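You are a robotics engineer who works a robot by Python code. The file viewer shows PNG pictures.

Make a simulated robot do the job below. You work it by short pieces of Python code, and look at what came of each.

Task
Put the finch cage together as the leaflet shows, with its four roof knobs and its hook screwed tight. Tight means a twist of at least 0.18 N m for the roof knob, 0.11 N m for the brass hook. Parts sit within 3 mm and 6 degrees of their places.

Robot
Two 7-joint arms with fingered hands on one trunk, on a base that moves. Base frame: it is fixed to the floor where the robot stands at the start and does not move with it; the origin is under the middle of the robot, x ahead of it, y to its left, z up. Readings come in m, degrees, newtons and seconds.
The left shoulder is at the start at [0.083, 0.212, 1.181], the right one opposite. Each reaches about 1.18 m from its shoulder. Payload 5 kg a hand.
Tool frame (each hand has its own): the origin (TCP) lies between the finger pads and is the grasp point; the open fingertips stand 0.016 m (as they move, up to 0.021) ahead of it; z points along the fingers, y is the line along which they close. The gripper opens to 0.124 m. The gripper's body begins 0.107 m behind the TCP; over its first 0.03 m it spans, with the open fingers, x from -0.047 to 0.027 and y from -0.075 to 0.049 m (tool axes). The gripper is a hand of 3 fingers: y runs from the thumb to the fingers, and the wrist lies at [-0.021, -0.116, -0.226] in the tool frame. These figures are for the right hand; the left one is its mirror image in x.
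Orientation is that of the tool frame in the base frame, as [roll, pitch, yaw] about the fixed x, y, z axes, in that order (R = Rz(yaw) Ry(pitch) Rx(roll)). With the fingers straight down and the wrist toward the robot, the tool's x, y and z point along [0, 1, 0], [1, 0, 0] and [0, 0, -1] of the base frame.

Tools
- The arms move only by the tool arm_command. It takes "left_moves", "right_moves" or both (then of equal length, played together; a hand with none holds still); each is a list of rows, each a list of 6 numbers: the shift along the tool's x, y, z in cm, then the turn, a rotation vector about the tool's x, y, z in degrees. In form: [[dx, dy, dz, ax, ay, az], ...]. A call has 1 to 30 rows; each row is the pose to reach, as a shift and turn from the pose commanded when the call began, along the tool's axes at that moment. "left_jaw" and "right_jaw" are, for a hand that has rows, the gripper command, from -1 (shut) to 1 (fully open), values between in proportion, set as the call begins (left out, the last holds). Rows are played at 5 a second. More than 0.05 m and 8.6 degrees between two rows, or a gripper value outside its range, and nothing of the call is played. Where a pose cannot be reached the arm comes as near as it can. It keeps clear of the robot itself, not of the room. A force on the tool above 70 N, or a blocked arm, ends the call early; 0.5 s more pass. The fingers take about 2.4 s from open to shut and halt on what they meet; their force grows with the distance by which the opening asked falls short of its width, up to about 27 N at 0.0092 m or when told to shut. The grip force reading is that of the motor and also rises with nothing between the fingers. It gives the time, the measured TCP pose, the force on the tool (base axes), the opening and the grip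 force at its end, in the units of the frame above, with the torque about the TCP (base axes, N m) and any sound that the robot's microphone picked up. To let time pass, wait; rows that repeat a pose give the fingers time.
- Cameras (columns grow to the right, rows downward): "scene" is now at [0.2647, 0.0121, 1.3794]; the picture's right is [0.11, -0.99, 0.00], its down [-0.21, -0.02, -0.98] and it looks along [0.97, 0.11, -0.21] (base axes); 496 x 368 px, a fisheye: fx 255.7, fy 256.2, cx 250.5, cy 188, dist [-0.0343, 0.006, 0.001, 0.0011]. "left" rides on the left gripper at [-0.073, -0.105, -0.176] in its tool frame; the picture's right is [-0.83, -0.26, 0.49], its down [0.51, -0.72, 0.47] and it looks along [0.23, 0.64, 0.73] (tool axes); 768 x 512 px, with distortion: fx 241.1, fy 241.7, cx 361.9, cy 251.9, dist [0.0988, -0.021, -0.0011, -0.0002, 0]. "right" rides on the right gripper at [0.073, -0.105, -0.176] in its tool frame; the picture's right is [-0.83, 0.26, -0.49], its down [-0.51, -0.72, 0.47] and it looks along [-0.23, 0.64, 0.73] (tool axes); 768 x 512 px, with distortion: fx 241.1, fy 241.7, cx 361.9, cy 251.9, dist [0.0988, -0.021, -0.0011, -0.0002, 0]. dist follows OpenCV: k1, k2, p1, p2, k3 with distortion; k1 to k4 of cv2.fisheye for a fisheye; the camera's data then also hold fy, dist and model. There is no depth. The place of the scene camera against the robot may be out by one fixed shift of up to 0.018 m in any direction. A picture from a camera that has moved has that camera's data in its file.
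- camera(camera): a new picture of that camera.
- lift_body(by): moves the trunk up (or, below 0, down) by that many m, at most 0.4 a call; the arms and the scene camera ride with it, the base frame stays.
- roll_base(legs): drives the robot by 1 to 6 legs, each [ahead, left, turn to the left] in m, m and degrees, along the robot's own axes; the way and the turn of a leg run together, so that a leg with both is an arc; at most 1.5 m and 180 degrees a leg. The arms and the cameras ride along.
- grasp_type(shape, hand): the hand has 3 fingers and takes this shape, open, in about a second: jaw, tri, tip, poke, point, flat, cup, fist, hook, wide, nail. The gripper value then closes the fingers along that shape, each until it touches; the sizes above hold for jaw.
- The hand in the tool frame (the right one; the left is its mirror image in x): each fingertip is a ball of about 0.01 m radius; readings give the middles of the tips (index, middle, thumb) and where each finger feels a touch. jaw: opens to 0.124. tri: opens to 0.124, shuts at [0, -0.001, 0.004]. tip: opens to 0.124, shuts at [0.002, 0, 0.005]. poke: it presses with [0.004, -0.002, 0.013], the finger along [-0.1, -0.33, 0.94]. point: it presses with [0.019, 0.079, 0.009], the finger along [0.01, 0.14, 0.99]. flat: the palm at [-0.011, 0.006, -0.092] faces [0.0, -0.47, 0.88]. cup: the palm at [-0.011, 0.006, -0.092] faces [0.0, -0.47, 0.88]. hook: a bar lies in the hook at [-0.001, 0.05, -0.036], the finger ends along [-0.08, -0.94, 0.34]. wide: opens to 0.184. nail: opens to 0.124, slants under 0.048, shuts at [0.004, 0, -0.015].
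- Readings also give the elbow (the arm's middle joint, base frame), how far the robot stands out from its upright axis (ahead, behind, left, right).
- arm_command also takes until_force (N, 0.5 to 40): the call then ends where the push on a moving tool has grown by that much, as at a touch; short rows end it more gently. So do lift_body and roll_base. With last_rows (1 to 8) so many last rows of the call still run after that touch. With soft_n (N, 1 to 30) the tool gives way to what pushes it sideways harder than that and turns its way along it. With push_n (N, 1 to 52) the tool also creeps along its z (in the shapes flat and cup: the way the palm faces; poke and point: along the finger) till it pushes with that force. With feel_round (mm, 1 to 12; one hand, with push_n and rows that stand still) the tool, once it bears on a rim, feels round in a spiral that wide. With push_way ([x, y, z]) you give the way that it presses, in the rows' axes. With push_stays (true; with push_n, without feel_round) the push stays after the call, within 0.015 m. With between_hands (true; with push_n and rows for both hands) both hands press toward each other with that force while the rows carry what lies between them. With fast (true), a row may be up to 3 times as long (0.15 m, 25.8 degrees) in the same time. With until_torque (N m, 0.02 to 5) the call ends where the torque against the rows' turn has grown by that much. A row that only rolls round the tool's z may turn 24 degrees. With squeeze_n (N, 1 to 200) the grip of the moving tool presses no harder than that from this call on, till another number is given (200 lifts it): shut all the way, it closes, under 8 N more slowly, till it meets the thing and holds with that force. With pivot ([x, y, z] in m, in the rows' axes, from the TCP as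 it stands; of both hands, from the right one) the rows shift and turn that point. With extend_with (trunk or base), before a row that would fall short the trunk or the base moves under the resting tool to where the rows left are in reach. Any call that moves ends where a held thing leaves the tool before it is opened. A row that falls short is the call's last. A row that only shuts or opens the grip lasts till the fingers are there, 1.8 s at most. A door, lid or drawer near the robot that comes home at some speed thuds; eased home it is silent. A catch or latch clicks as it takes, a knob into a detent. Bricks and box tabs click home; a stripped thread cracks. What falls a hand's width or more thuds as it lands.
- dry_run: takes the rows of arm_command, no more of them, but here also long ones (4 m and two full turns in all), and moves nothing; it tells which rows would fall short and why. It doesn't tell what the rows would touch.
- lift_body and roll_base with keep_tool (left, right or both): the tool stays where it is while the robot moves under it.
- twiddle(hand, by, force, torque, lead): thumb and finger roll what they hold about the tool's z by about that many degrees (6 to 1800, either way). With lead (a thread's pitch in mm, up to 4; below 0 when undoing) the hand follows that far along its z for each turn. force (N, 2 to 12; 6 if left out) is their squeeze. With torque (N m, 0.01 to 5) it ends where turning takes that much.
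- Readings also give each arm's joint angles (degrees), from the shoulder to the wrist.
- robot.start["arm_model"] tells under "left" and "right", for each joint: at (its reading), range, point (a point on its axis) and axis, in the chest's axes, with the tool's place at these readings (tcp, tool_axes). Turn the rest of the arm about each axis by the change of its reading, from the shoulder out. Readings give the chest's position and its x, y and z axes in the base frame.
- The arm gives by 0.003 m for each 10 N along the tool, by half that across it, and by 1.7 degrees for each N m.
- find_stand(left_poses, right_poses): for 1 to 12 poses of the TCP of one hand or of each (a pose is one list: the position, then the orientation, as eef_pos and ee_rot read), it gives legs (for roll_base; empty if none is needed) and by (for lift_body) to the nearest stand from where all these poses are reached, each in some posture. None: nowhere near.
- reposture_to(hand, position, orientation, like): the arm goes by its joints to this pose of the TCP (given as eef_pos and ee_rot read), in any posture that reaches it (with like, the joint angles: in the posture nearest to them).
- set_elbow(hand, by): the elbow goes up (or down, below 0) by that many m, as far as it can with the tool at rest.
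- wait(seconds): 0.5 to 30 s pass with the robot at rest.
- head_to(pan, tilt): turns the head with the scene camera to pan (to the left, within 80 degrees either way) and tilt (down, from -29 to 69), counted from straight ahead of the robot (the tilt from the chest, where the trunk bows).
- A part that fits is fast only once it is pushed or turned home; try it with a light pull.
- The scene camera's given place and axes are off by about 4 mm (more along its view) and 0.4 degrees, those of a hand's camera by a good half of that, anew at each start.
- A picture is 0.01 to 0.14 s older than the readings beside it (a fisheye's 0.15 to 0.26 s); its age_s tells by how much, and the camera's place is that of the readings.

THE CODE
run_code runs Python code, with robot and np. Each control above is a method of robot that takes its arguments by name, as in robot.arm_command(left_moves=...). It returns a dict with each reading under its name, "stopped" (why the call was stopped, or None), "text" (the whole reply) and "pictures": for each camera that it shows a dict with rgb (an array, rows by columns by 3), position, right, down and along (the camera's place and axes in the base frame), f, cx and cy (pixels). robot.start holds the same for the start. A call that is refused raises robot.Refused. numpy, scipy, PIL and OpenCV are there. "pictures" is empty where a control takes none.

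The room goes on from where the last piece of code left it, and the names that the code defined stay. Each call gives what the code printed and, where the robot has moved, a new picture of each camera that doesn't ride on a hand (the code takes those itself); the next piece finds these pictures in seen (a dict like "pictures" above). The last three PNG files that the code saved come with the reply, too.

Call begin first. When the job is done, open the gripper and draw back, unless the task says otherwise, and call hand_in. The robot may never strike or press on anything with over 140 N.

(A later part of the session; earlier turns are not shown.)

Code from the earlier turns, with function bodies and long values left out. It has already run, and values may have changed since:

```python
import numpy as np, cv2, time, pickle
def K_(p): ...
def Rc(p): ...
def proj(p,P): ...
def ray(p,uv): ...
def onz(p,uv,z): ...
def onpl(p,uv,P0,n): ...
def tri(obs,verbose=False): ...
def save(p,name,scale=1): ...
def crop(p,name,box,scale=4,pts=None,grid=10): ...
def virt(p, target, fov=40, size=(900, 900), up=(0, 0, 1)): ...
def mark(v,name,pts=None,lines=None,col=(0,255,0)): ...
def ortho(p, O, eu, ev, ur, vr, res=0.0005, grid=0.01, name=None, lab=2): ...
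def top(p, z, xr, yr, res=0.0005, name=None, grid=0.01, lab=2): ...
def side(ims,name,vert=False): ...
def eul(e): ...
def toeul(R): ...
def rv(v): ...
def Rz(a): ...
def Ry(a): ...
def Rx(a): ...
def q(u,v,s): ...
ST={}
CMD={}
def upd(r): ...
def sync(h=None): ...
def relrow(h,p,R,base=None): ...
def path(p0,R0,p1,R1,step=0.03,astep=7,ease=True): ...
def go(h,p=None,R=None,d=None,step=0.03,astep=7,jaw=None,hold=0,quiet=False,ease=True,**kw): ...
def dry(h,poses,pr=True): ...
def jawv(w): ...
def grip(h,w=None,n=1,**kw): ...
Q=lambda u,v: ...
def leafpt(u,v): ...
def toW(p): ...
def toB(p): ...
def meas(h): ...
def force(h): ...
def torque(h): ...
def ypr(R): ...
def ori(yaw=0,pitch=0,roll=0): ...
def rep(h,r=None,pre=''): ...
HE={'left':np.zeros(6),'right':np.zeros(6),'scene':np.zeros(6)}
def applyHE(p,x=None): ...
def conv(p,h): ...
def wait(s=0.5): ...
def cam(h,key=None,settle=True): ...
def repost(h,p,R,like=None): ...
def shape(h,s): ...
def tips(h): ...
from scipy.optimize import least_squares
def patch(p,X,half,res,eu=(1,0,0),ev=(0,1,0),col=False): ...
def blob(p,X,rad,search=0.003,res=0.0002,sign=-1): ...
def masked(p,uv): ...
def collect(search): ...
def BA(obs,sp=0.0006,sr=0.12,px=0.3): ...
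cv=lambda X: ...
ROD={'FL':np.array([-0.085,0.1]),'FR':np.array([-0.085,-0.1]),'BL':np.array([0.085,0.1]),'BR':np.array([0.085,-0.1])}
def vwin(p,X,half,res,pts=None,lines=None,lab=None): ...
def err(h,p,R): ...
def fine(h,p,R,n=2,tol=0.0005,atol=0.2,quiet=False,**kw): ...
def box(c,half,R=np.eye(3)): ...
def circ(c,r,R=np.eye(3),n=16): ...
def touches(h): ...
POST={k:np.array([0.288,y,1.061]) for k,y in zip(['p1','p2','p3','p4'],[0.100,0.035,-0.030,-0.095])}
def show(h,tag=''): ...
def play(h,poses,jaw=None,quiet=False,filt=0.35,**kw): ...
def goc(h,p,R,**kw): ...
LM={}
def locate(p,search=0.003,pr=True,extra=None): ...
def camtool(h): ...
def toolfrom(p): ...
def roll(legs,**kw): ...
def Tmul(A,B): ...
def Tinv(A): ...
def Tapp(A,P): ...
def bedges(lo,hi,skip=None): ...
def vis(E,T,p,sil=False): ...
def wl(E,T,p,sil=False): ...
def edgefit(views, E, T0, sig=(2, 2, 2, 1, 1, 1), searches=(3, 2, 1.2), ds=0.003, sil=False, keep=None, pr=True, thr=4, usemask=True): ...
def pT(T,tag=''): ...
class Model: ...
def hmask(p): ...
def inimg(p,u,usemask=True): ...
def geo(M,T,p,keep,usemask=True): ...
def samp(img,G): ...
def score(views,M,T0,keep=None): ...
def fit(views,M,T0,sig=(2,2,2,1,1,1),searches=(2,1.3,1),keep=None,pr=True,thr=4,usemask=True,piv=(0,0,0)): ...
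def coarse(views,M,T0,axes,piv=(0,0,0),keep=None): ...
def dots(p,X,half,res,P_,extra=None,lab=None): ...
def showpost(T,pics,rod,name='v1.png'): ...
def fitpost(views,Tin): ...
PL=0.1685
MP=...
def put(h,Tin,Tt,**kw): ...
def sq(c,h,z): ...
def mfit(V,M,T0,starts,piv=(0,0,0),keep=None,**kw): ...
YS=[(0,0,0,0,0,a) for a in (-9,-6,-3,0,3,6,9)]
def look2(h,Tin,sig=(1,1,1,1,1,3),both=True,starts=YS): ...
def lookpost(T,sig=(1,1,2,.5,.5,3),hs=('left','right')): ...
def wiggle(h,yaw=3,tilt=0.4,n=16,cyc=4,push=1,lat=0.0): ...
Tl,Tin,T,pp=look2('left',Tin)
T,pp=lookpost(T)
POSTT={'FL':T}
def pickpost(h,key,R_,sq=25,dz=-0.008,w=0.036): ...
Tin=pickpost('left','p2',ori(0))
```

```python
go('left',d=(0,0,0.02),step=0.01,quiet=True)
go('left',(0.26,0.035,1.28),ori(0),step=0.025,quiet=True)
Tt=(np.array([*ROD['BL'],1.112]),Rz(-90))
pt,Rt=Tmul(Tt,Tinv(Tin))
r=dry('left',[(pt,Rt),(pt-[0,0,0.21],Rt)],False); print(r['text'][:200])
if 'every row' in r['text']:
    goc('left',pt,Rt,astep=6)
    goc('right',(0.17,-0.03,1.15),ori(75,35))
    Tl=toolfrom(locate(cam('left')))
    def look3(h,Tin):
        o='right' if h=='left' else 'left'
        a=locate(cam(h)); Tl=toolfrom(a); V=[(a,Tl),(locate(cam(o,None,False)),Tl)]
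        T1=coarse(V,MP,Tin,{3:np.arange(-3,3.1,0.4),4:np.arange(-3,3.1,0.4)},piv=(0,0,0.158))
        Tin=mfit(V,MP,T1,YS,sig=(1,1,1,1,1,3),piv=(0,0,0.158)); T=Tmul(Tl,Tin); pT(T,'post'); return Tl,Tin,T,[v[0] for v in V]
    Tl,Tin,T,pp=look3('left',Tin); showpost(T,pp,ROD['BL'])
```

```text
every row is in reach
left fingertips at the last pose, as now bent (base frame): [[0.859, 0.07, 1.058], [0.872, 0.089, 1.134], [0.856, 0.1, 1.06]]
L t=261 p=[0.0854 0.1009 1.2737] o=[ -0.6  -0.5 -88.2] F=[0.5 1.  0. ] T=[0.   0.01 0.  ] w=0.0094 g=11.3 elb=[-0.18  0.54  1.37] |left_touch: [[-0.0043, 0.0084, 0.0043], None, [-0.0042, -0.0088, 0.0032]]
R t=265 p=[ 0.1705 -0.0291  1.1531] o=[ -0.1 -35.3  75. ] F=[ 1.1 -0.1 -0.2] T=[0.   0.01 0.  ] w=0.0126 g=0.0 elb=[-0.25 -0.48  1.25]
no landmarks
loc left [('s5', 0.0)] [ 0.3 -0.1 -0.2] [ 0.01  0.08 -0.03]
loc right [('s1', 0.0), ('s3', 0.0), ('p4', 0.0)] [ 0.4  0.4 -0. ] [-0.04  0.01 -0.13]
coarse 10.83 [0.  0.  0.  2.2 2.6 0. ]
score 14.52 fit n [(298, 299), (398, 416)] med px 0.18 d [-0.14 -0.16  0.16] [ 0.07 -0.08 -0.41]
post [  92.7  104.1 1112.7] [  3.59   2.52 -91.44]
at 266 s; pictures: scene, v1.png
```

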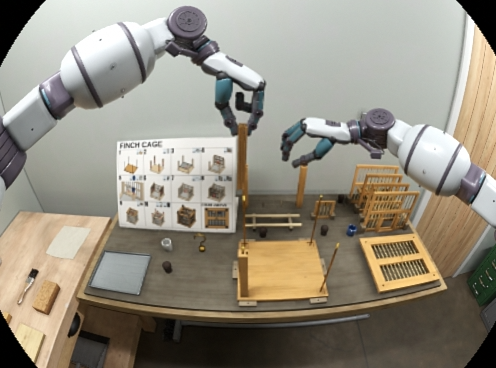

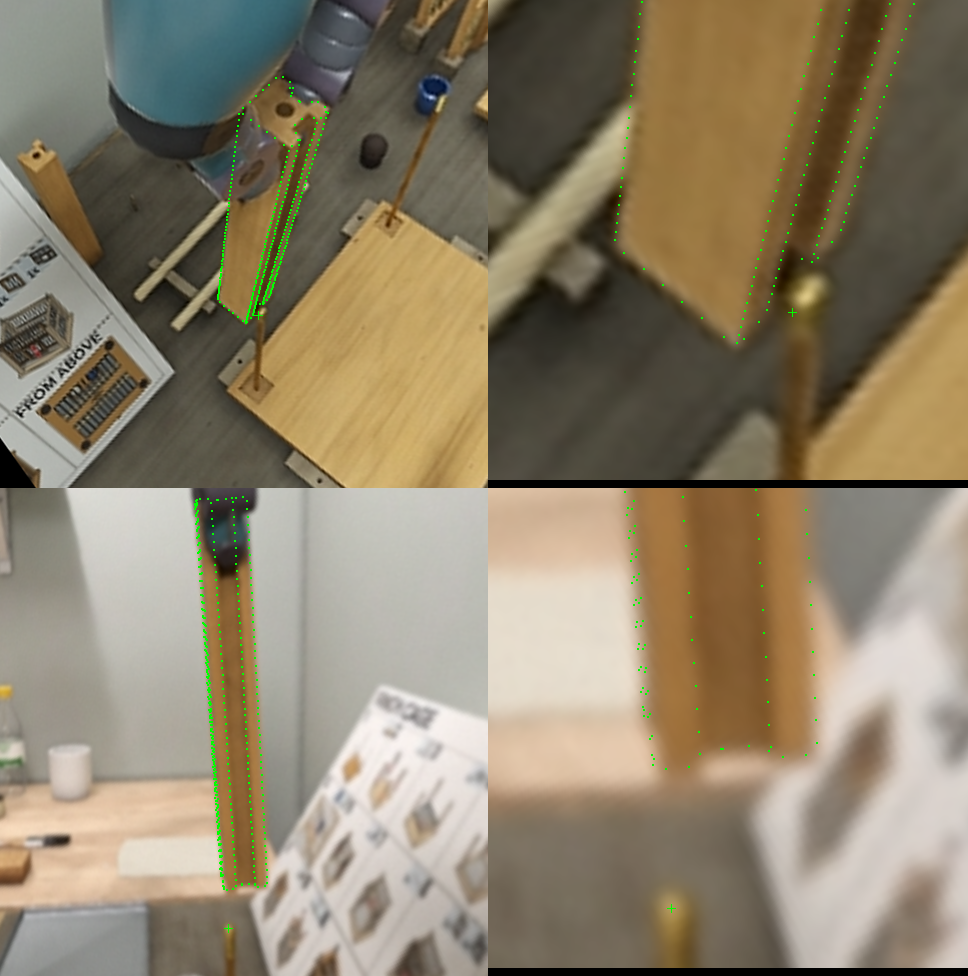

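```python
def locate(p,search=0.006,pr=True,extra=None):
    applyHE(p); x=np.zeros(6)
    for it,se in enumerate((search,0.002)):
        obs=[]
        for nm,(X,rad) in LM.items():
            uv=proj(p,X)[0]
            if masked(p,uv): continue
            b=blob(p,X,rad,se)
            if b is None or b[1]<(0.010 if nm=='knot' else 0.018): continue
            obs.append((nm,X,b[0]))
        if extra: obs+=extra
        if not obs:
            print('no landmarks'); applyHE(p); return p
        X=np.array([o[1] for o in obs]); U=np.array([o[2] for o in obs]); q_=dict(p)
        sp,sr=(0.0006,0.1) if p['cam']!='scene' else (0.002,0.2)
        def fun(e):
            applyHE(q_,HE[p['cam']]+e); return np.concatenate([((proj(q_,X)-U)/0.15).ravel(),e[:3]/sp,e[3:]/np.radians(sr)])
        s=least_squares(fun,x,loss='soft_l1',x_scale=0.001); x=s.x
        applyHE(p,HE[p['cam']]+x)
    if pr: print('loc',p['cam'],[(o[0],round(float(np.hypot(*r_)*0.15),1)) for o,r_ in zip(obs,s.fun[:2*len(obs)].reshape(-1,2))],np.round(s.x[:3]*1000,1),np.round(np.degrees(s.x[3:]),2))
    return p
grip('left',None,squeeze_n=12)
Tl,Tin,T,pp=look3('left',Tin)
wait(2)
Tl,Tin,T,pp=look3('left',Tin); rep('left'); print(ST['left_fingertips'],Tl[0],ypr(Tl[1])); showpost(T,pp,ROD['BL'])
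```

```text
L t=266 p=[0.0852 0.1008 1.2737] o=[ -0.6  -0.5 -88.2] F=[ 0.1  0.2 -0.9] T=[0. 0. 0.] w=0.0101 g=5.9 elb=[-0.18  0.54  1.37] |left_mean force: [0.09, -0.28, -0.29] |left_touch: [[-0.0035, 0.0102, 0.0035], None, [-0.0007, -0.0083, 0.0027]]
loc left [('s1', 0.1), ('s2', 0.2), ('s3', 0.0), ('s4', 0.2), ('s6', 0.0), ('knot', 0.3), ('h1', 0.0), ('h3', 0.1), ('p1', 0.1)] [ 0.4  0.4 -1.6] [-0.18  0.11 -0.06]
loc right [('s1', 0.0), ('s3', 0.0), ('p4', 0.0)] [ 0.3  0.3 -0. ] [-0.06  0.02 -0.14]
coarse 13.72 [0.  0.  0.  0.2 0.2 0. ]
score 14.77 fit n [(297, 297), (392, 416)] med px 0.13 d [ 0.02 -0.   -0.04] [ 0.    0.01 -0.05]
post [  92.8  107.  1112.7] [  3.24   2.93 -92.67]
loc left [('s1', 0.1), ('s2', 0.1), ('s3', 0.0), ('s4', 0.2), ('s6', 0.0), ('knot', 0.3), ('h1', 0.0), ('h3', 0.1), ('p1', 0.1)] [ 0.4  0.4 -1.6] [-0.18  0.11 -0.07]
loc right [('s1', 0.0), ('s3', 0.0), ('p4', 0.0)] [ 0.3  0.3 -0. ] [-0.06  0.02 -0.13]
coarse 14.37 [ 0.   0.   0.  -0.2  0.2  0. ]
score 14.62 fit n [(298, 298), (394, 416)] med px 0.14 d [ 0.04  0.02 -0.04] [-0.01  0.02 -0.02]
post [  92.7  106.8 1112.3] [  3.12   2.91 -92.95]
L t=270 p=[0.0852 0.1008 1.2738] o=[ -0.6  -0.5 -88.2] F=[-0.4  0.7 -0.1] T=[-0.   -0.01 -0.02] w=0.0096 g=5.7 elb=[-0.18  0.54  1.37]
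[[-0.0027, 0.0114, 0.0055], [0.0124, -0.0026, -0.07], [-0.0008, -0.015, 0.0024]] [0.086  0.1012 1.2726] [ -0.6061  -0.435  -88.2443]
at 270 s; pictures: scene, v1.png
```

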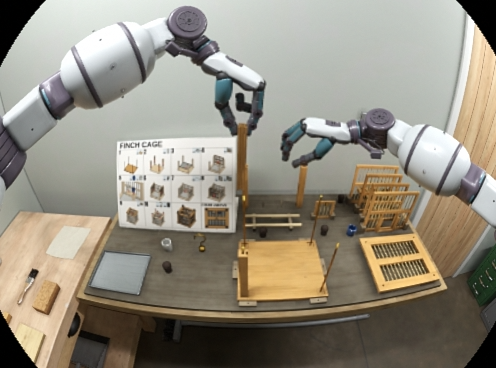

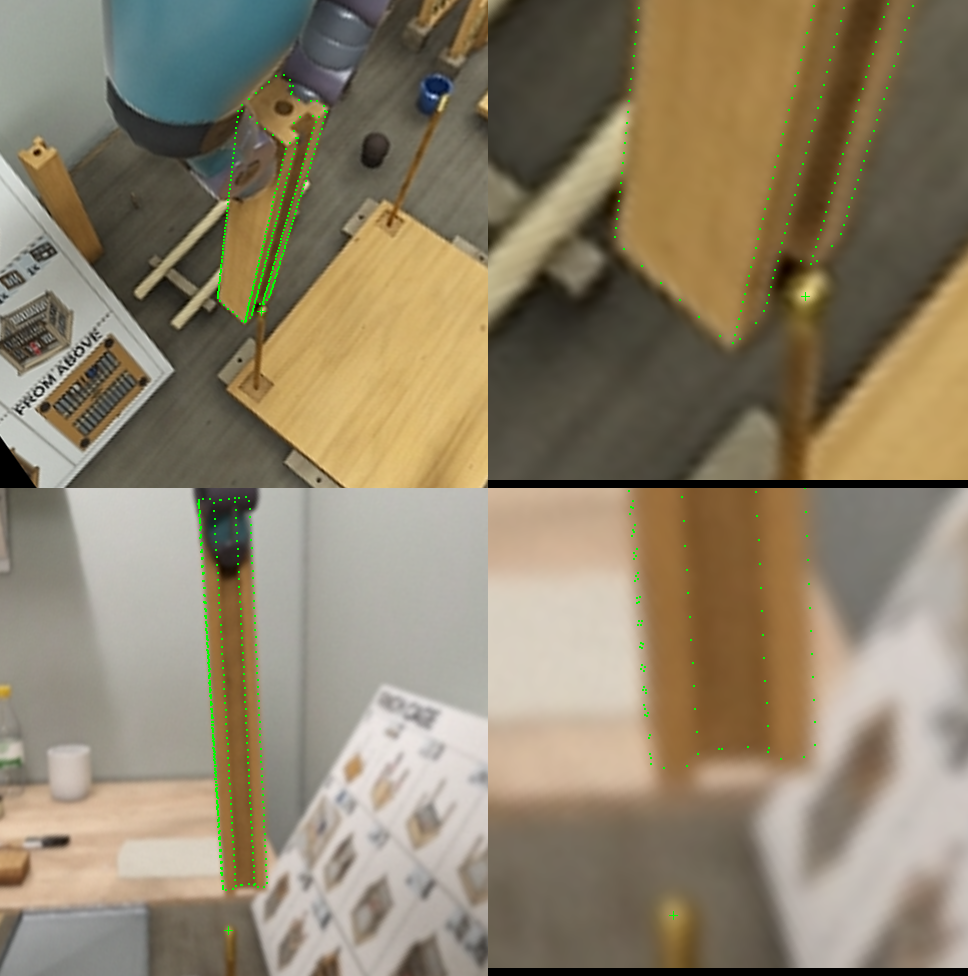

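```python
def align(h,Tin,rod,yaw,z=1.101,n=3,tol=0.0008):
    global Tl,T,pp
    for i in range(n):
        CMD[h]=Tl
        put(h,Tin,(np.array([*rod,z]),Rz(yaw)),filt=0,step=0.005,astep=1.5,quiet=True)
        Tl,Tin,T,pp=look2(h,Tin,starts=YS[2:5])
        if np.linalg.norm(T[0][:2]-rod)<tol and abs(T[1][2,2])>np.cos(np.radians(0.7)): break
    return Tin
Tin=align('left',Tin,ROD['BL'],-90); showpost(T,pp,ROD['BL'])
```

```text
score 15.30 fit n [(299, 300), (397, 416)] med px 0.25 d [ 0.02  0.01 -0.05] [-0.01  0.01  0.01]
post [  85.7  102.7 1101.1] [  0.15   0.5  -90.54]
tool [0.0874 0.104  1.2624] [ -3.9575  -2.7542 -85.4113]
score 14.50 fit n [(296, 299), (387, 416)] med px 0.22 d [-0.01  0.01 -0.03] [ 0.01 -0.02  0.18]
post [  85.9   99.9 1101.2] [  0.19  -0.01 -89.64]
tool [0.0874 0.1027 1.2626] [ -3.9782  -3.2666 -84.9011]
score 14.49 fit n [(295, 298), (394, 416)] med px 0.23 d [ 0.03  0.02 -0.09] [0.   0.01 0.14]
post [  84.1   99.6 1100.6] [ -0.29  -0.   -89.73]
tool [0.0868 0.1026 1.2623] [ -4.4586  -3.2225 -84.8813]
at 274 s; pictures: scene, v1.png
```

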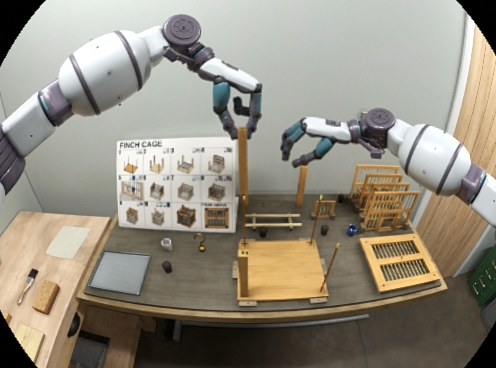

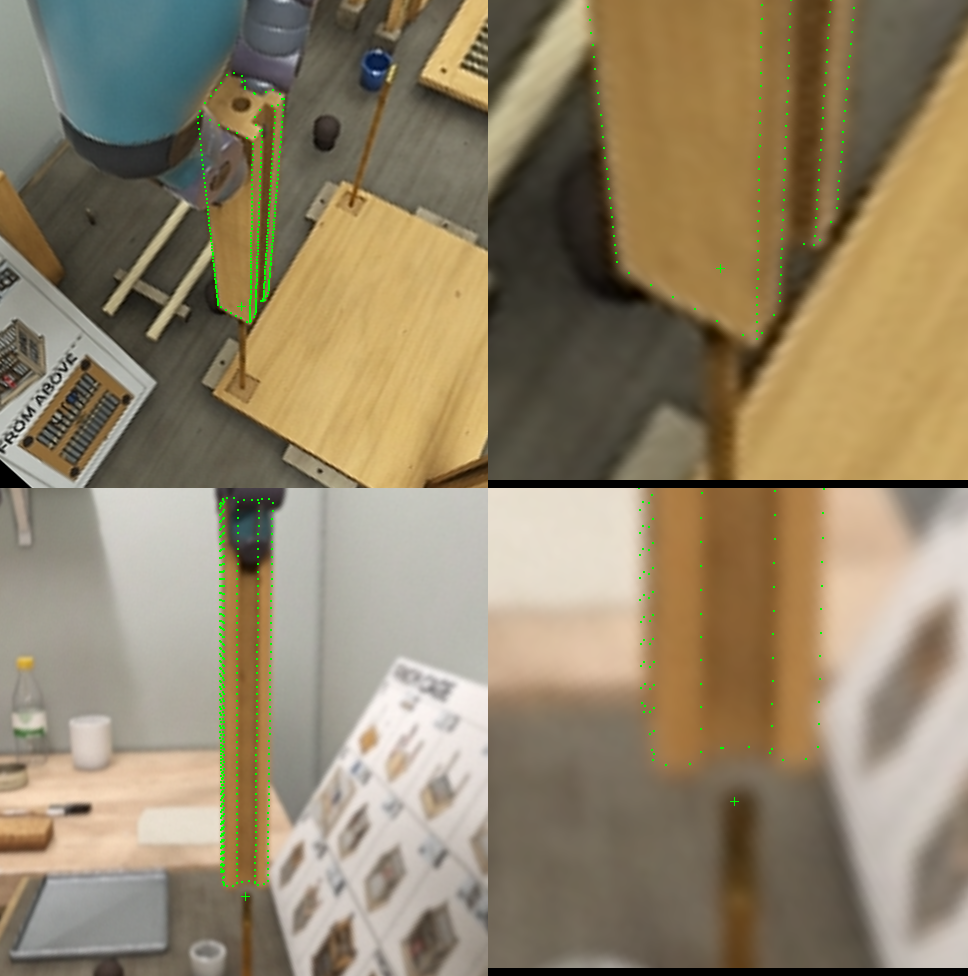

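```python
def enter(h,Tin,rod):
    global Tl,T,pp
    CMD[h]=Tl
    go(h,d=(*(rod-T[0][:2]),-0.003),filt=0,quiet=True)
    r=go(h,d=(0,0,-0.026),step=0.002,until_force=2.5,filt=0,ease=False)
    Tl,Tin,T,pp=look2(h,Tin,starts=YS[2:5]); return Tin,r
def slide(h,Tin,rod,yaw,zs=(1.02,0.965,0.912)):
    global Tl,T,pp
    for z in zs:
        CMD[h]=Tl
        r=put(h,Tin,(np.array([*rod,z]),Rz(yaw)),filt=0,step=0.005,until_force=4,ease=False)
        Tl,Tin,T,pp=look2(h,Tin,starts=YS[1:6])
        if r['stopped']: break
    return Tin,r
Tin,r=enter('left',Tin,ROD['BL'])
if not r['stopped'] and np.linalg.norm(T[0][:2]-ROD['BL'])<0.002:
    Tin,r=slide('left',Tin,ROD['BL'],-90)
showpost(T,pp,ROD['BL'])
```

```text
L t=276 p=[0.0881 0.1009 1.2552] o=[ -4.5  -3.4 -85. ] F=[ 0.4  0.1 -0.5] T=[ 0.03 -0.03 -0.01] w=0.0104 g=6.8 elb=[-0.18  0.54  1.36] STOP:stopped in row 5 (left hand): the force on the tool changed by as much as was asked; the commanded pose now lies on the row's line, as far along as the tool got |left_touch: [[-0.003, 0.0097, 0.0039], None, [-0.0011, -0.0075, 0.0033]] |stopped in row 5 (left hand): the force on the tool changed by as much as was asked; the commanded pose now lies on the row's line, as far along as the tool got
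score 14.45 fit n [(298, 298), (388, 416)] med px 0.22 d [-0.03  0.01  0.15] [ 0.   -0.01  0.17]
post [  84.5   99.2 1093.7] [ -0.45  -0.12 -88.95]
tool [0.0883 0.1023 1.255 ] [ -4.5283  -3.1768 -84.8722]
at 277 s; pictures: scene, v1.png
```

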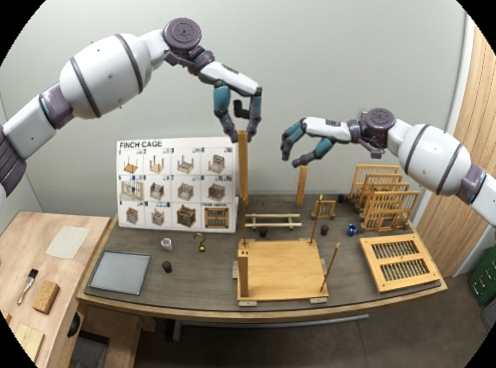

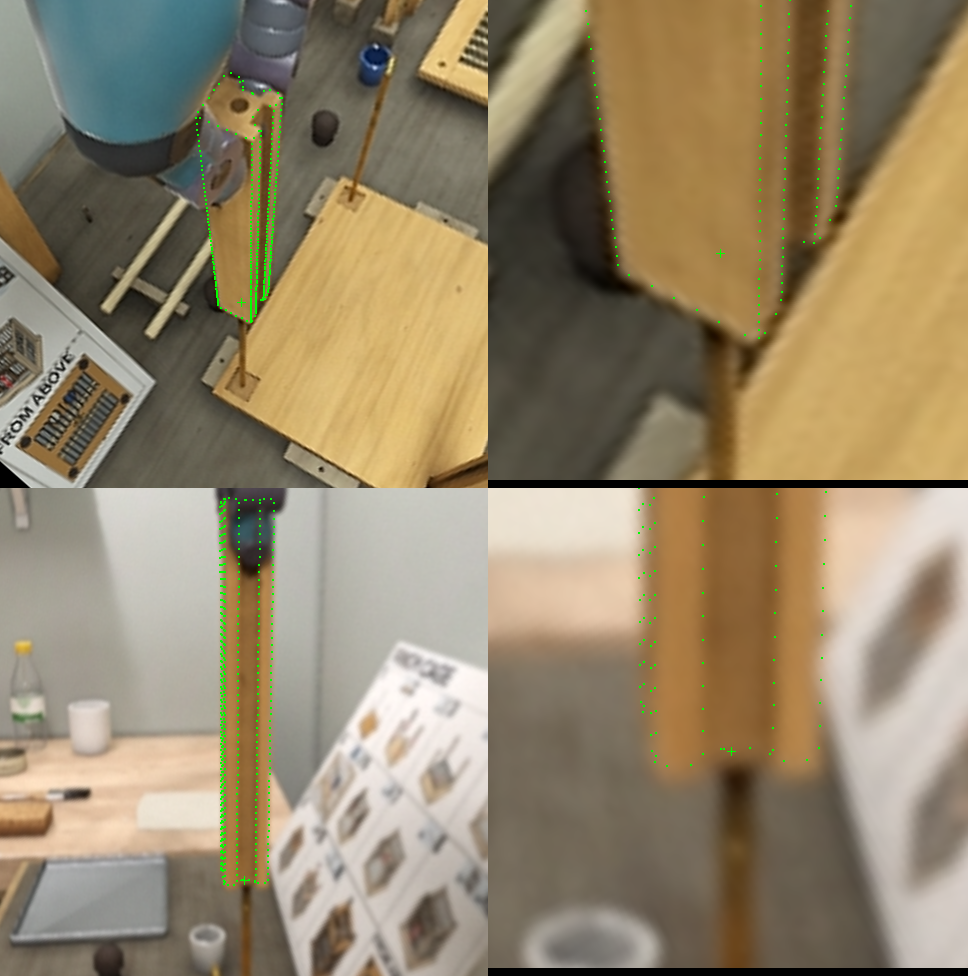

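```python
def spiral(h,rad=0.0015,turns=2,n=24,push=1,c=(0,0),tilt=0.0):
    p0,R0=CMD[h]; ps=[]
    for i in range(n):
        a=2*np.pi*turns*i/n; rr=rad*min(1,(i+2)/(n*0.6))
        ps.append((p0+np.array([c[0]+rr*np.cos(a),c[1]+rr*np.sin(a),0]),R0))
    ps+=[(p0+np.array([*c,0]),R0)]
    return play(h,ps,push_n=push,push_way=[float(v) for v in R0.T@np.array([0,0,-1.])])
CMD['left']=Tl
go('left',d=(0.001,0.001,0.0015),filt=0,quiet=True,hold=1)
r=spiral('left',0.0012,1.5,12)
Tl,Tin,T,pp=look2('left',Tin,starts=YS[2:5]); showpost(T,pp,ROD['BL'])
```

```text
L t=280 p=[0.0882 0.1018 1.2507] o=[ -4.5  -3.4 -85. ] F=[-0.2  0.1  0.3] T=[-0.01 -0.02  0.01] w=0.0068 g=5.1 elb=[-0.18  0.54  1.36] |left_touch: [[-0.0033, 0.0097, 0.0054], None, [-0.0019, -0.0092, 0.0034]]
score 14.10 fit n [(296, 298), (385, 416)] med px 0.22 d [ 0.01  0.04 -0.05] [-0.01  0.    0.24]
post [  84.9   99.2 1089.6] [ -0.44  -0.9  -89.29]
tool [0.0889 0.104  1.2505] [ -4.532   -3.265  -84.9193]
at 280 s; pictures: scene, v1.png
```

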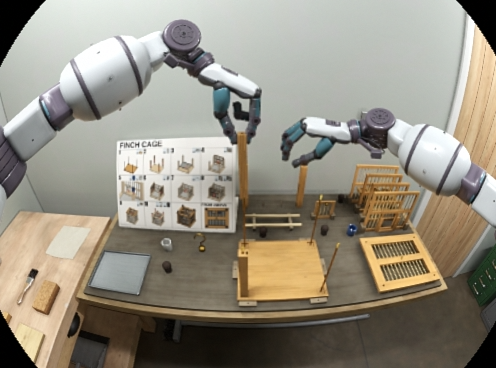

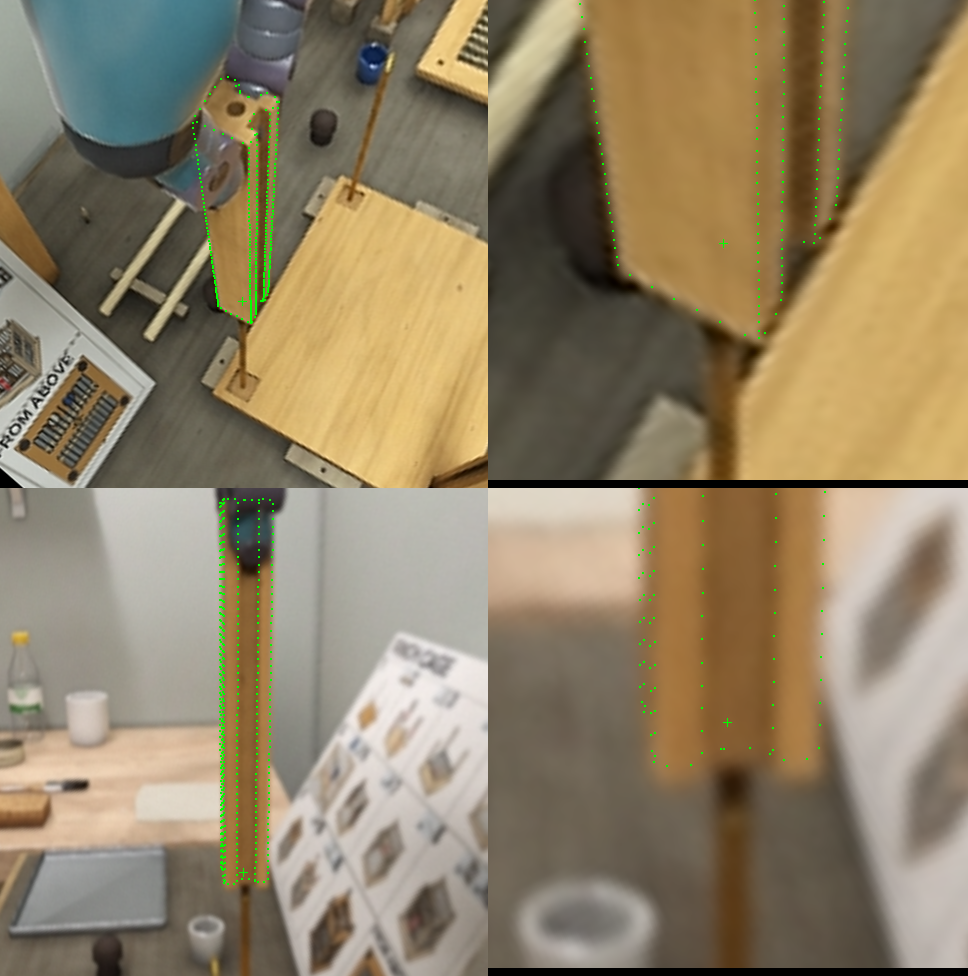

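```python
Tin,r=slide('left',Tin,ROD['BL'],-90,zs=(1.07,1.02,0.965,0.912))
showpost(T,pp,ROD['BL']); print(ST['left_fingertips'])
```

```text
L t=282 p=[0.089  0.1012 1.241 ] o=[ -4.4  -3.2 -85.5] F=[ 0.1 -0.1  0.5] T=[-0.04 -0.02 -0.02] w=0.0084 g=7.0 elb=[-0.18  0.54  1.35] STOP:stopped in row 4 (left hand): the force on the tool changed by as much as was asked; the commanded pose now lies on the row's line, as far along as the tool got |left_touch: [[-0.0031, 0.0087, 0.0045], None, [-0.0015, -0.0092, 0.0026]] |stopped in row 4 (left hand): the force on the tool changed by as much as was asked; the commanded pose now lies on the row's line, as far along as the tool got
score 13.81 fit n [(294, 297), (388, 416)] med px 0.20 d [-0.01  0.04  0.1 ] [-0.01 -0.01  0.16]
post [  85.   100.1 1080.1] [ -0.36  -0.09 -88.  ]
tool [0.0887 0.1026 1.2407] [ -4.3261  -2.6335 -85.503 ]
[[-0.0026, 0.0113, 0.0051], [0.0118, -0.0032, -0.0712], [-0.0021, -0.0148, 0.0029]]
at 282 s; pictures: scene, v1.png
```

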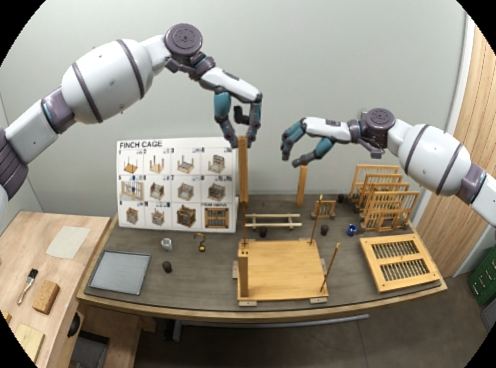

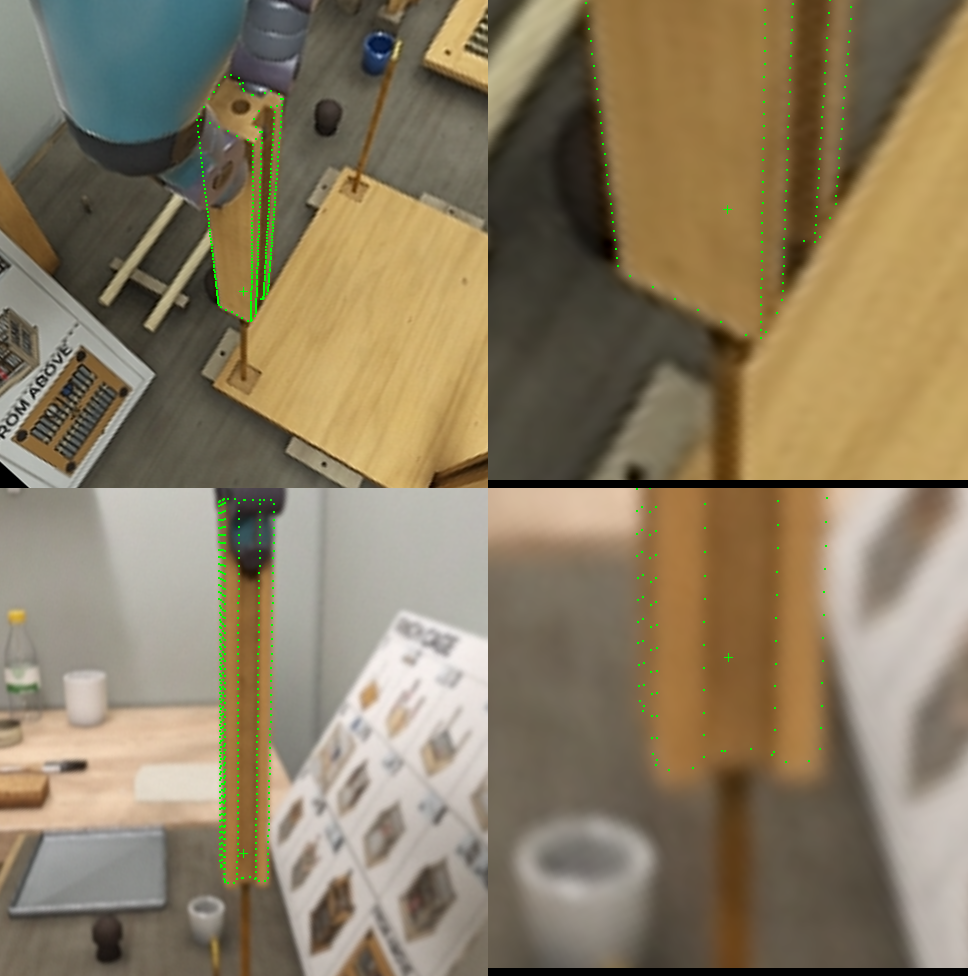

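```python
CMD['left']=Tl
r=spiral('left',0.0015,2,16,push=1.5,c=(0.0005,0))
Tl,Tin,T,pp=look2('left',Tin,starts=YS[2:5]); showpost(T,pp,ROD['BL'])
```

```text
L t=286 p=[0.089  0.102  1.2333] o=[ -4.3  -2.7 -85.5] F=[-1.1 -0.2 -1.5] T=[-0.01  0.   -0.01] w=0.0066 g=5.1 elb=[-0.18  0.54  1.35] |left_touch: [[-0.0032, 0.0103, 0.0051], None, [-0.0017, -0.0082, 0.0025]]
score 13.71 fit n [(294, 296), (375, 416)] med px 0.23 d [ 0.02  0.   -0.01] [ 0.   -0.    0.05]
post [  85.8  100.2 1072.2] [ -0.32  -0.12 -89.38]
tool [0.0893 0.1028 1.2329] [ -4.3323  -2.6608 -85.5164]
at 287 s; pictures: scene, v1.png
```

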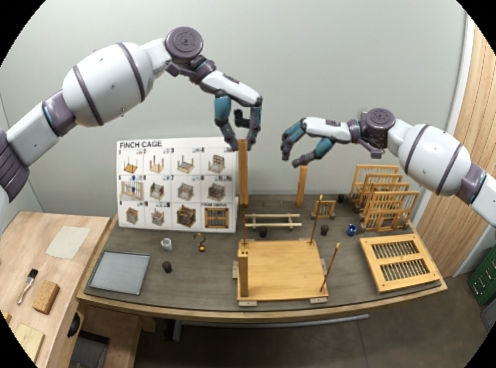

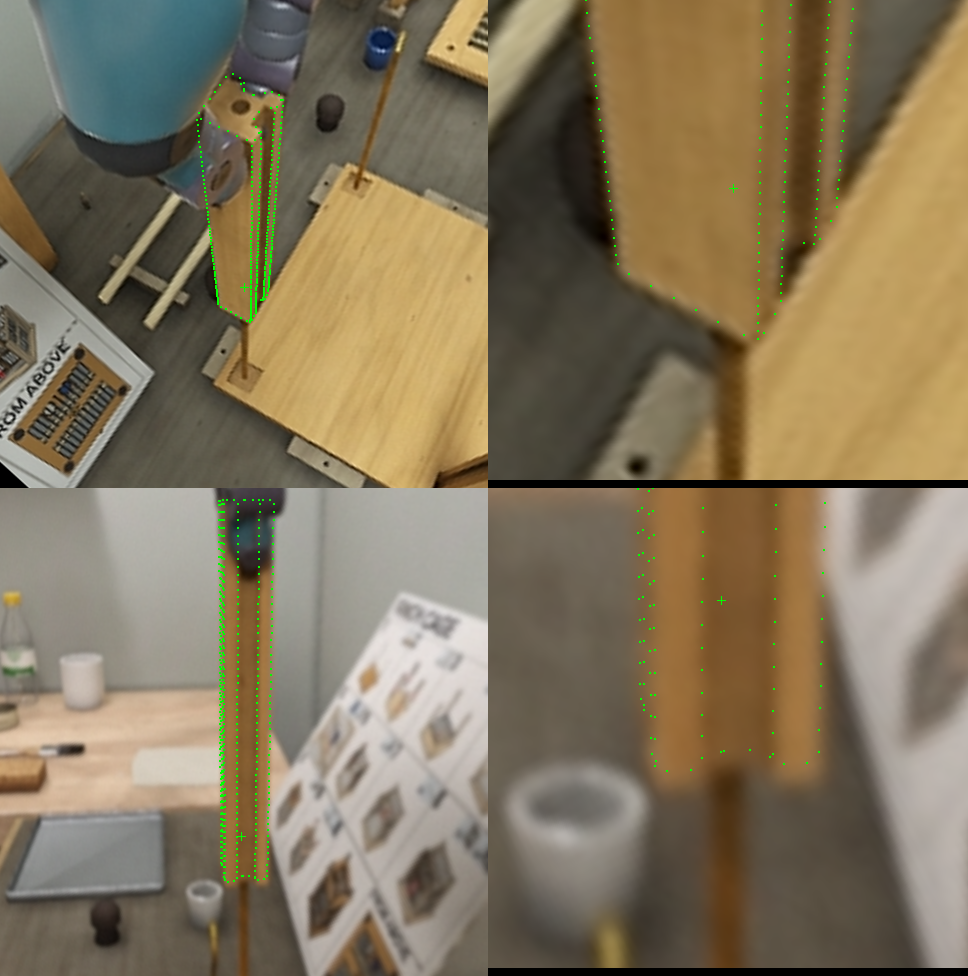

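```python
Tin,r=slide('left',Tin,ROD['BL'],-90,zs=(1.02,0.965,0.913))
showpost(T,pp,ROD['BL']); print(ST['left_fingertips'])
```

```text
L t=289 p=[0.0859 0.1027 1.1796] o=[ -3.8  -2.8 -85.9] F=[0.6 0.7 0.1] T=[-0.01  0.   -0.04] w=0.0062 g=5.3 elb=[-0.18  0.55  1.32] |left_touch: [[-0.003, 0.0094, 0.0052], None, [-0.0025, -0.0091, 0.0023]]
score 14.27 fit n [(295, 296), (405, 433)] med px 0.22 d [ 0.11  0.04 -0.29] [-0.02  0.04 -0.02]
post [  85.3   99.5 1018.4] [  0.34  -0.3  -90.56]
tool [0.0868 0.1031 1.1805] [ -3.7865  -2.7584 -86.0653]
L t=292 p=[0.0878 0.1009 1.1269] o=[ -3.9  -2.3 -85.5] F=[ 0.2  0.6 -0.9] T=[ 0.03 -0.02 -0.04] w=0.0061 g=5.4 elb=[-0.18  0.55  1.3 ] |left_touch: [[-0.0025, 0.0088, 0.0041], None, [-0.0023, -0.0094, 0.0021]]
score 13.75 fit n [(295, 297), (395, 433)] med px 0.16 d [ 0.02 -0.01  0.01] [ 0.02 -0.02 -0.16]
post [ 85.9  99.7 965.8] [  0.1    0.12 -89.79]
tool [0.0879 0.1022 1.1281] [ -3.8397  -2.2375 -85.5437]
L t=296 p=[0.088  0.1015 1.0735] o=[ -3.9  -2.3 -85.5] F=[ 0.1  0.5 -0.4] T=[ 0.01 -0.    0.02] w=0.0061 g=5.4 elb=[-0.19  0.55  1.27] |left_touch: [[-0.0036, 0.01, 0.0049], None, [-0.003, -0.009, 0.0021]]
score 12.49 fit n [(299, 301), (403, 433)] med px 0.13 d [-0.   -0.   -0.06] [ 0.01 -0.    0.03]
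post [ 84.9 100.5 913.1] [ -0.17   0.74 -90.32]
tool [0.0873 0.1018 1.0759] [ -4.0867  -2.0695 -85.9325]
[[-0.0026, 0.0113, 0.0051], [0.012, -0.0026, -0.0699], [-0.0006, -0.0156, 0.0027]]
at 296 s; pictures: scene, v1.png
```

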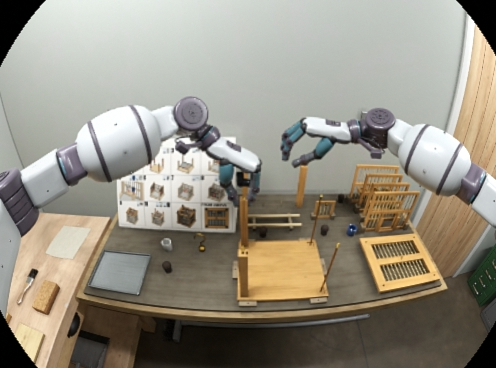

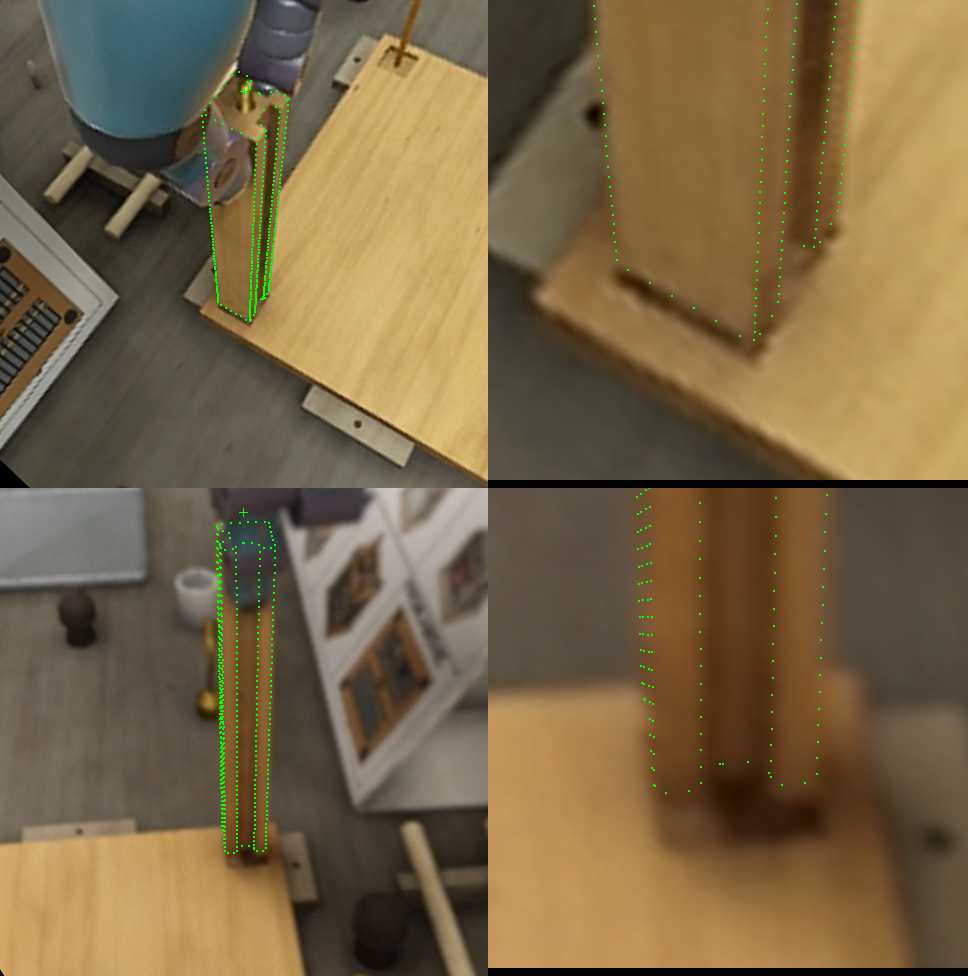

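```python
def seat(h,Tin,rod,yaw):
    global Tl,T,pp
    CMD[h]=Tl
    r=go(h,d=(0,0,-0.016),step=0.0015,until_force=3,filt=0,ease=False,quiet=True)
    Tl,Tin,T,pp=look2(h,Tin,starts=YS[1:6])
    for i in range(2):
        if T[0][2]<0.9037: break
        CMD[h]=Tl; wiggle(h,yaw=3,tilt=0.6+0.3*i,n=24,cyc=6,push=1)
        Tl,Tin,T,pp=look2(h,Tin,starts=YS[1:6])
    return Tin
Tin=seat('left',Tin,ROD['BL'],-90); showpost(T,pp,ROD['BL'])
```

```text
L t=298 p=[0.0866 0.1015 1.067 ] o=[ -4.1  -2.2 -85.9] F=[-0.2 -0.8 -1.1] T=[-0.   -0.01 -0.05] w=0.009 g=6.3 elb=[-0.19  0.55  1.27] STOP:stopped in row 8 (left hand): the force on the tool changed by as much as was asked; the commanded pose now lies on the row's line, as far along as the tool got |left_touch: [[-0.0028, 0.0095, 0.0033], None, [-0.002, -0.0094, 0.0022]] |stopped in row 8 (left hand): the force on the tool changed by as much as was asked; the commanded pose now lies on the row's line, as far along as the tool got
score 12.77 fit n [(299, 303), (392, 433)] med px 0.17 d [0.02 0.   0.06] [ 0.01 -0.   -0.06]
post [ 84.7  99.9 903.8] [ -0.19   0.3  -90.39]
tool [0.0874 0.1022 1.0663] [ -4.1083  -2.3375 -85.8002]
L t=304 p=[0.0865 0.1015 1.0616] o=[ -4.   -2.7 -86. ] F=[-0.3  0.1 -0.5] T=[ 0.03 -0.02  0.01] w=0.0098 g=5.5 elb=[-0.19  0.55  1.25] |left_touch: [[-0.0027, 0.009, 0.0034], None, [-0.0015, -0.0088, 0.0026]]
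score 12.70 fit n [(301, 303), (390, 433)] med px 0.14 d [-0.04 -0.02  0.09] [ 0.01 -0.02  0.02]
post [ 84.7  99.2 900.4] [ -0.25   0.   -89.31]
tool [0.0877 0.1018 1.062 ] [ -4.1258  -2.5051 -86.0044]
at 305 s; pictures: scene, v1.png
```

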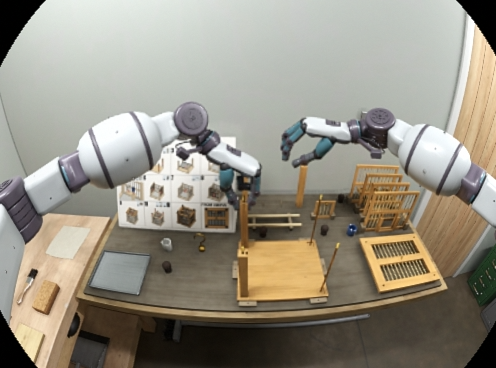

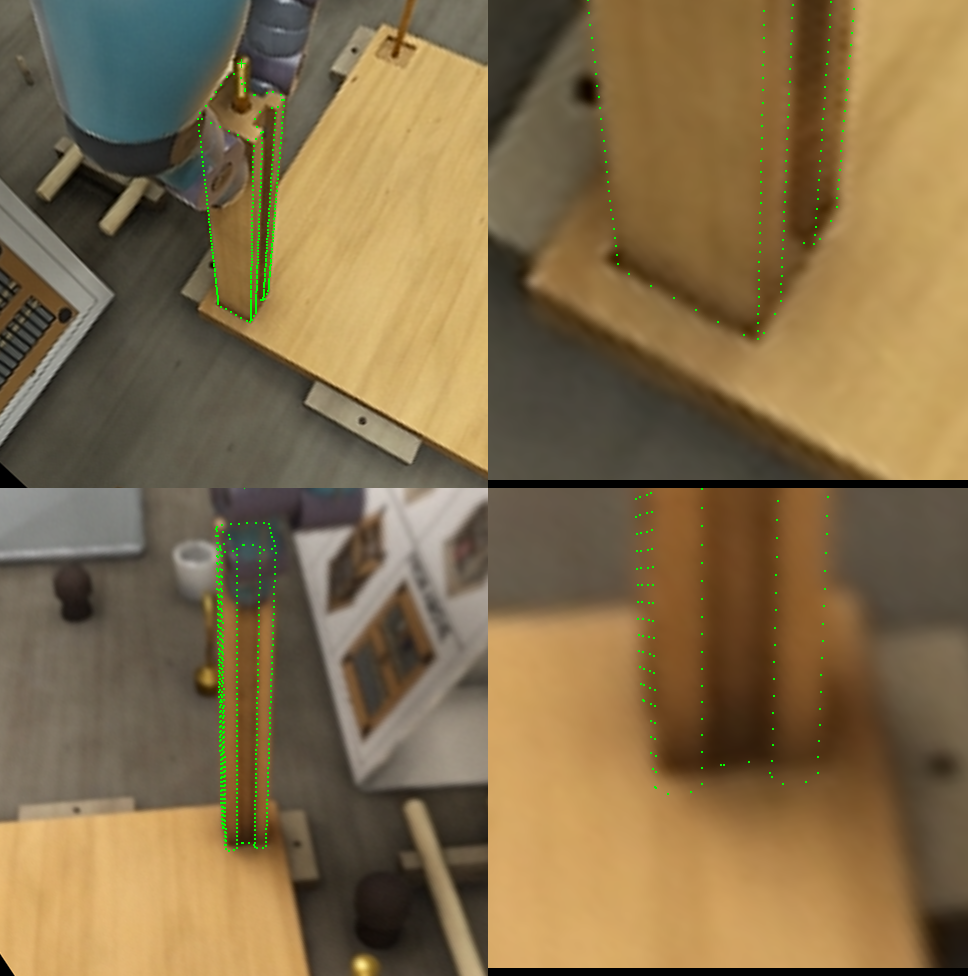

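```python
grip('left',0.04,n=2,quiet=True)
go('left',d=(0,0,0.065),quiet=True)
T,pp=lookpost((np.array([*ROD['BL'],0.902]),Rz(-90))); showpost(T,pp,ROD['BL']); POSTT['BL']=T
go('left',(0.02,0.25,1.17),ori(-60,30),quiet=True)
go('right',(0.17,-0.10,1.15),ori(0),quiet=True)
shape('right','tip'); grip('right',0.036,n=2,quiet=True)
A=lambda *x:np.array(x,float)
r=dry('right',[(A(0.288,-0.095,1.09),ori(0)),(A(0.288,-0.095,1.05),ori(0)),(A(0.26,-0.095,1.28),ori(0)),(A(0.15,-0.1,1.28),ori(90)),(A(0.085,-0.1,1.28),ori(180)),(A(0.085,-0.1,1.06),ori(180))])
```

```text
score 12.88 fit n [(305, 315), (427, 433)] med px 0.16 d [0.06 0.06 0.04] [ 0.03 -0.04  0.39]
post [ 85.4  99.5 902. ] [ -0.06   0.21 -86.73]
top [  85.6   98.9 1070.5]
R t=314 p=[ 0.1702 -0.0993  1.1504] o=[ 0.4 -0.4  0.2] F=[-0.4  1.1  0.6] T=[-0.01  0.03 -0.01] w=0.1103 g=0.1 elb=[-0.24 -0.43  1.49]
every row is in reach
right fingertips at the last pose, as now bent (base frame): [[0.859, -0.12, 1.056], [0.888, -0.102, 1.117], [0.914, -0.112, 1.058]]
at 317 s; pictures: scene, v1.png
```

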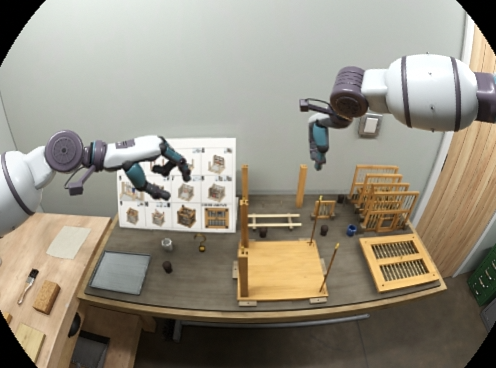

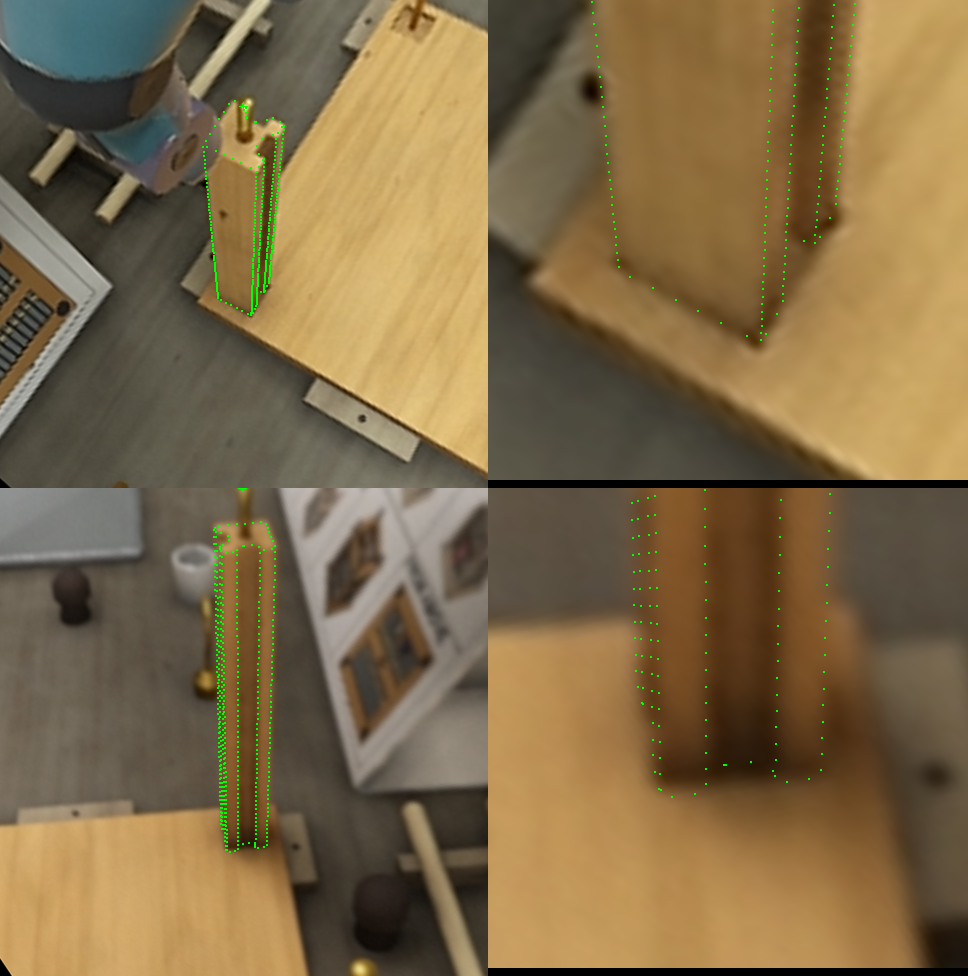

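```python
Tin=pickpost('right','p4',ori(0),sq=13)
```

```text
loc right [('p1', 0.0)] [-0.4  0.4 -0.2] [-0.03 -0.05 -0.04]
tool [ 0.2884 -0.0941  1.0911] [-0.2231 -0.2081 -0.3284]
R t=322 p=[ 0.2876 -0.0953  1.0542] o=[ 0.1  0.1 -0.1] F=[-1.   0.4 -0.3] T=[ 0.01 -0.    0.02] w=0.0364 g=0.0 elb=[-0.17 -0.36  1.42]
R t=324 p=[ 0.2876 -0.0953  1.0542] o=[ 0.1  0.  -0.1] F=[ 0.4  0.5 -0.2] T=[ 0.   -0.06  0.02] w=0.0159 g=13.5 elb=[-0.17 -0.36  1.42] |right_mean force: [0.13, -0.16, 0.15] |right_touch: [[0.0019, 0.0099, 0.0042], None, [0.0011, -0.0105, 0.0026]]
score 4.89 fit n [(177, 190)] med px 0.09 d [-0.09  0.07  0.15] [-0.   -0.02 -0.06]
post [287.1 -94.2 903.9] [0.26 0.08 6.38]
tool [ 0.2872 -0.095   1.0657] [ 0.1207 -0.0076 -0.1081]
at 326 s; pictures: scene, v1.png
```

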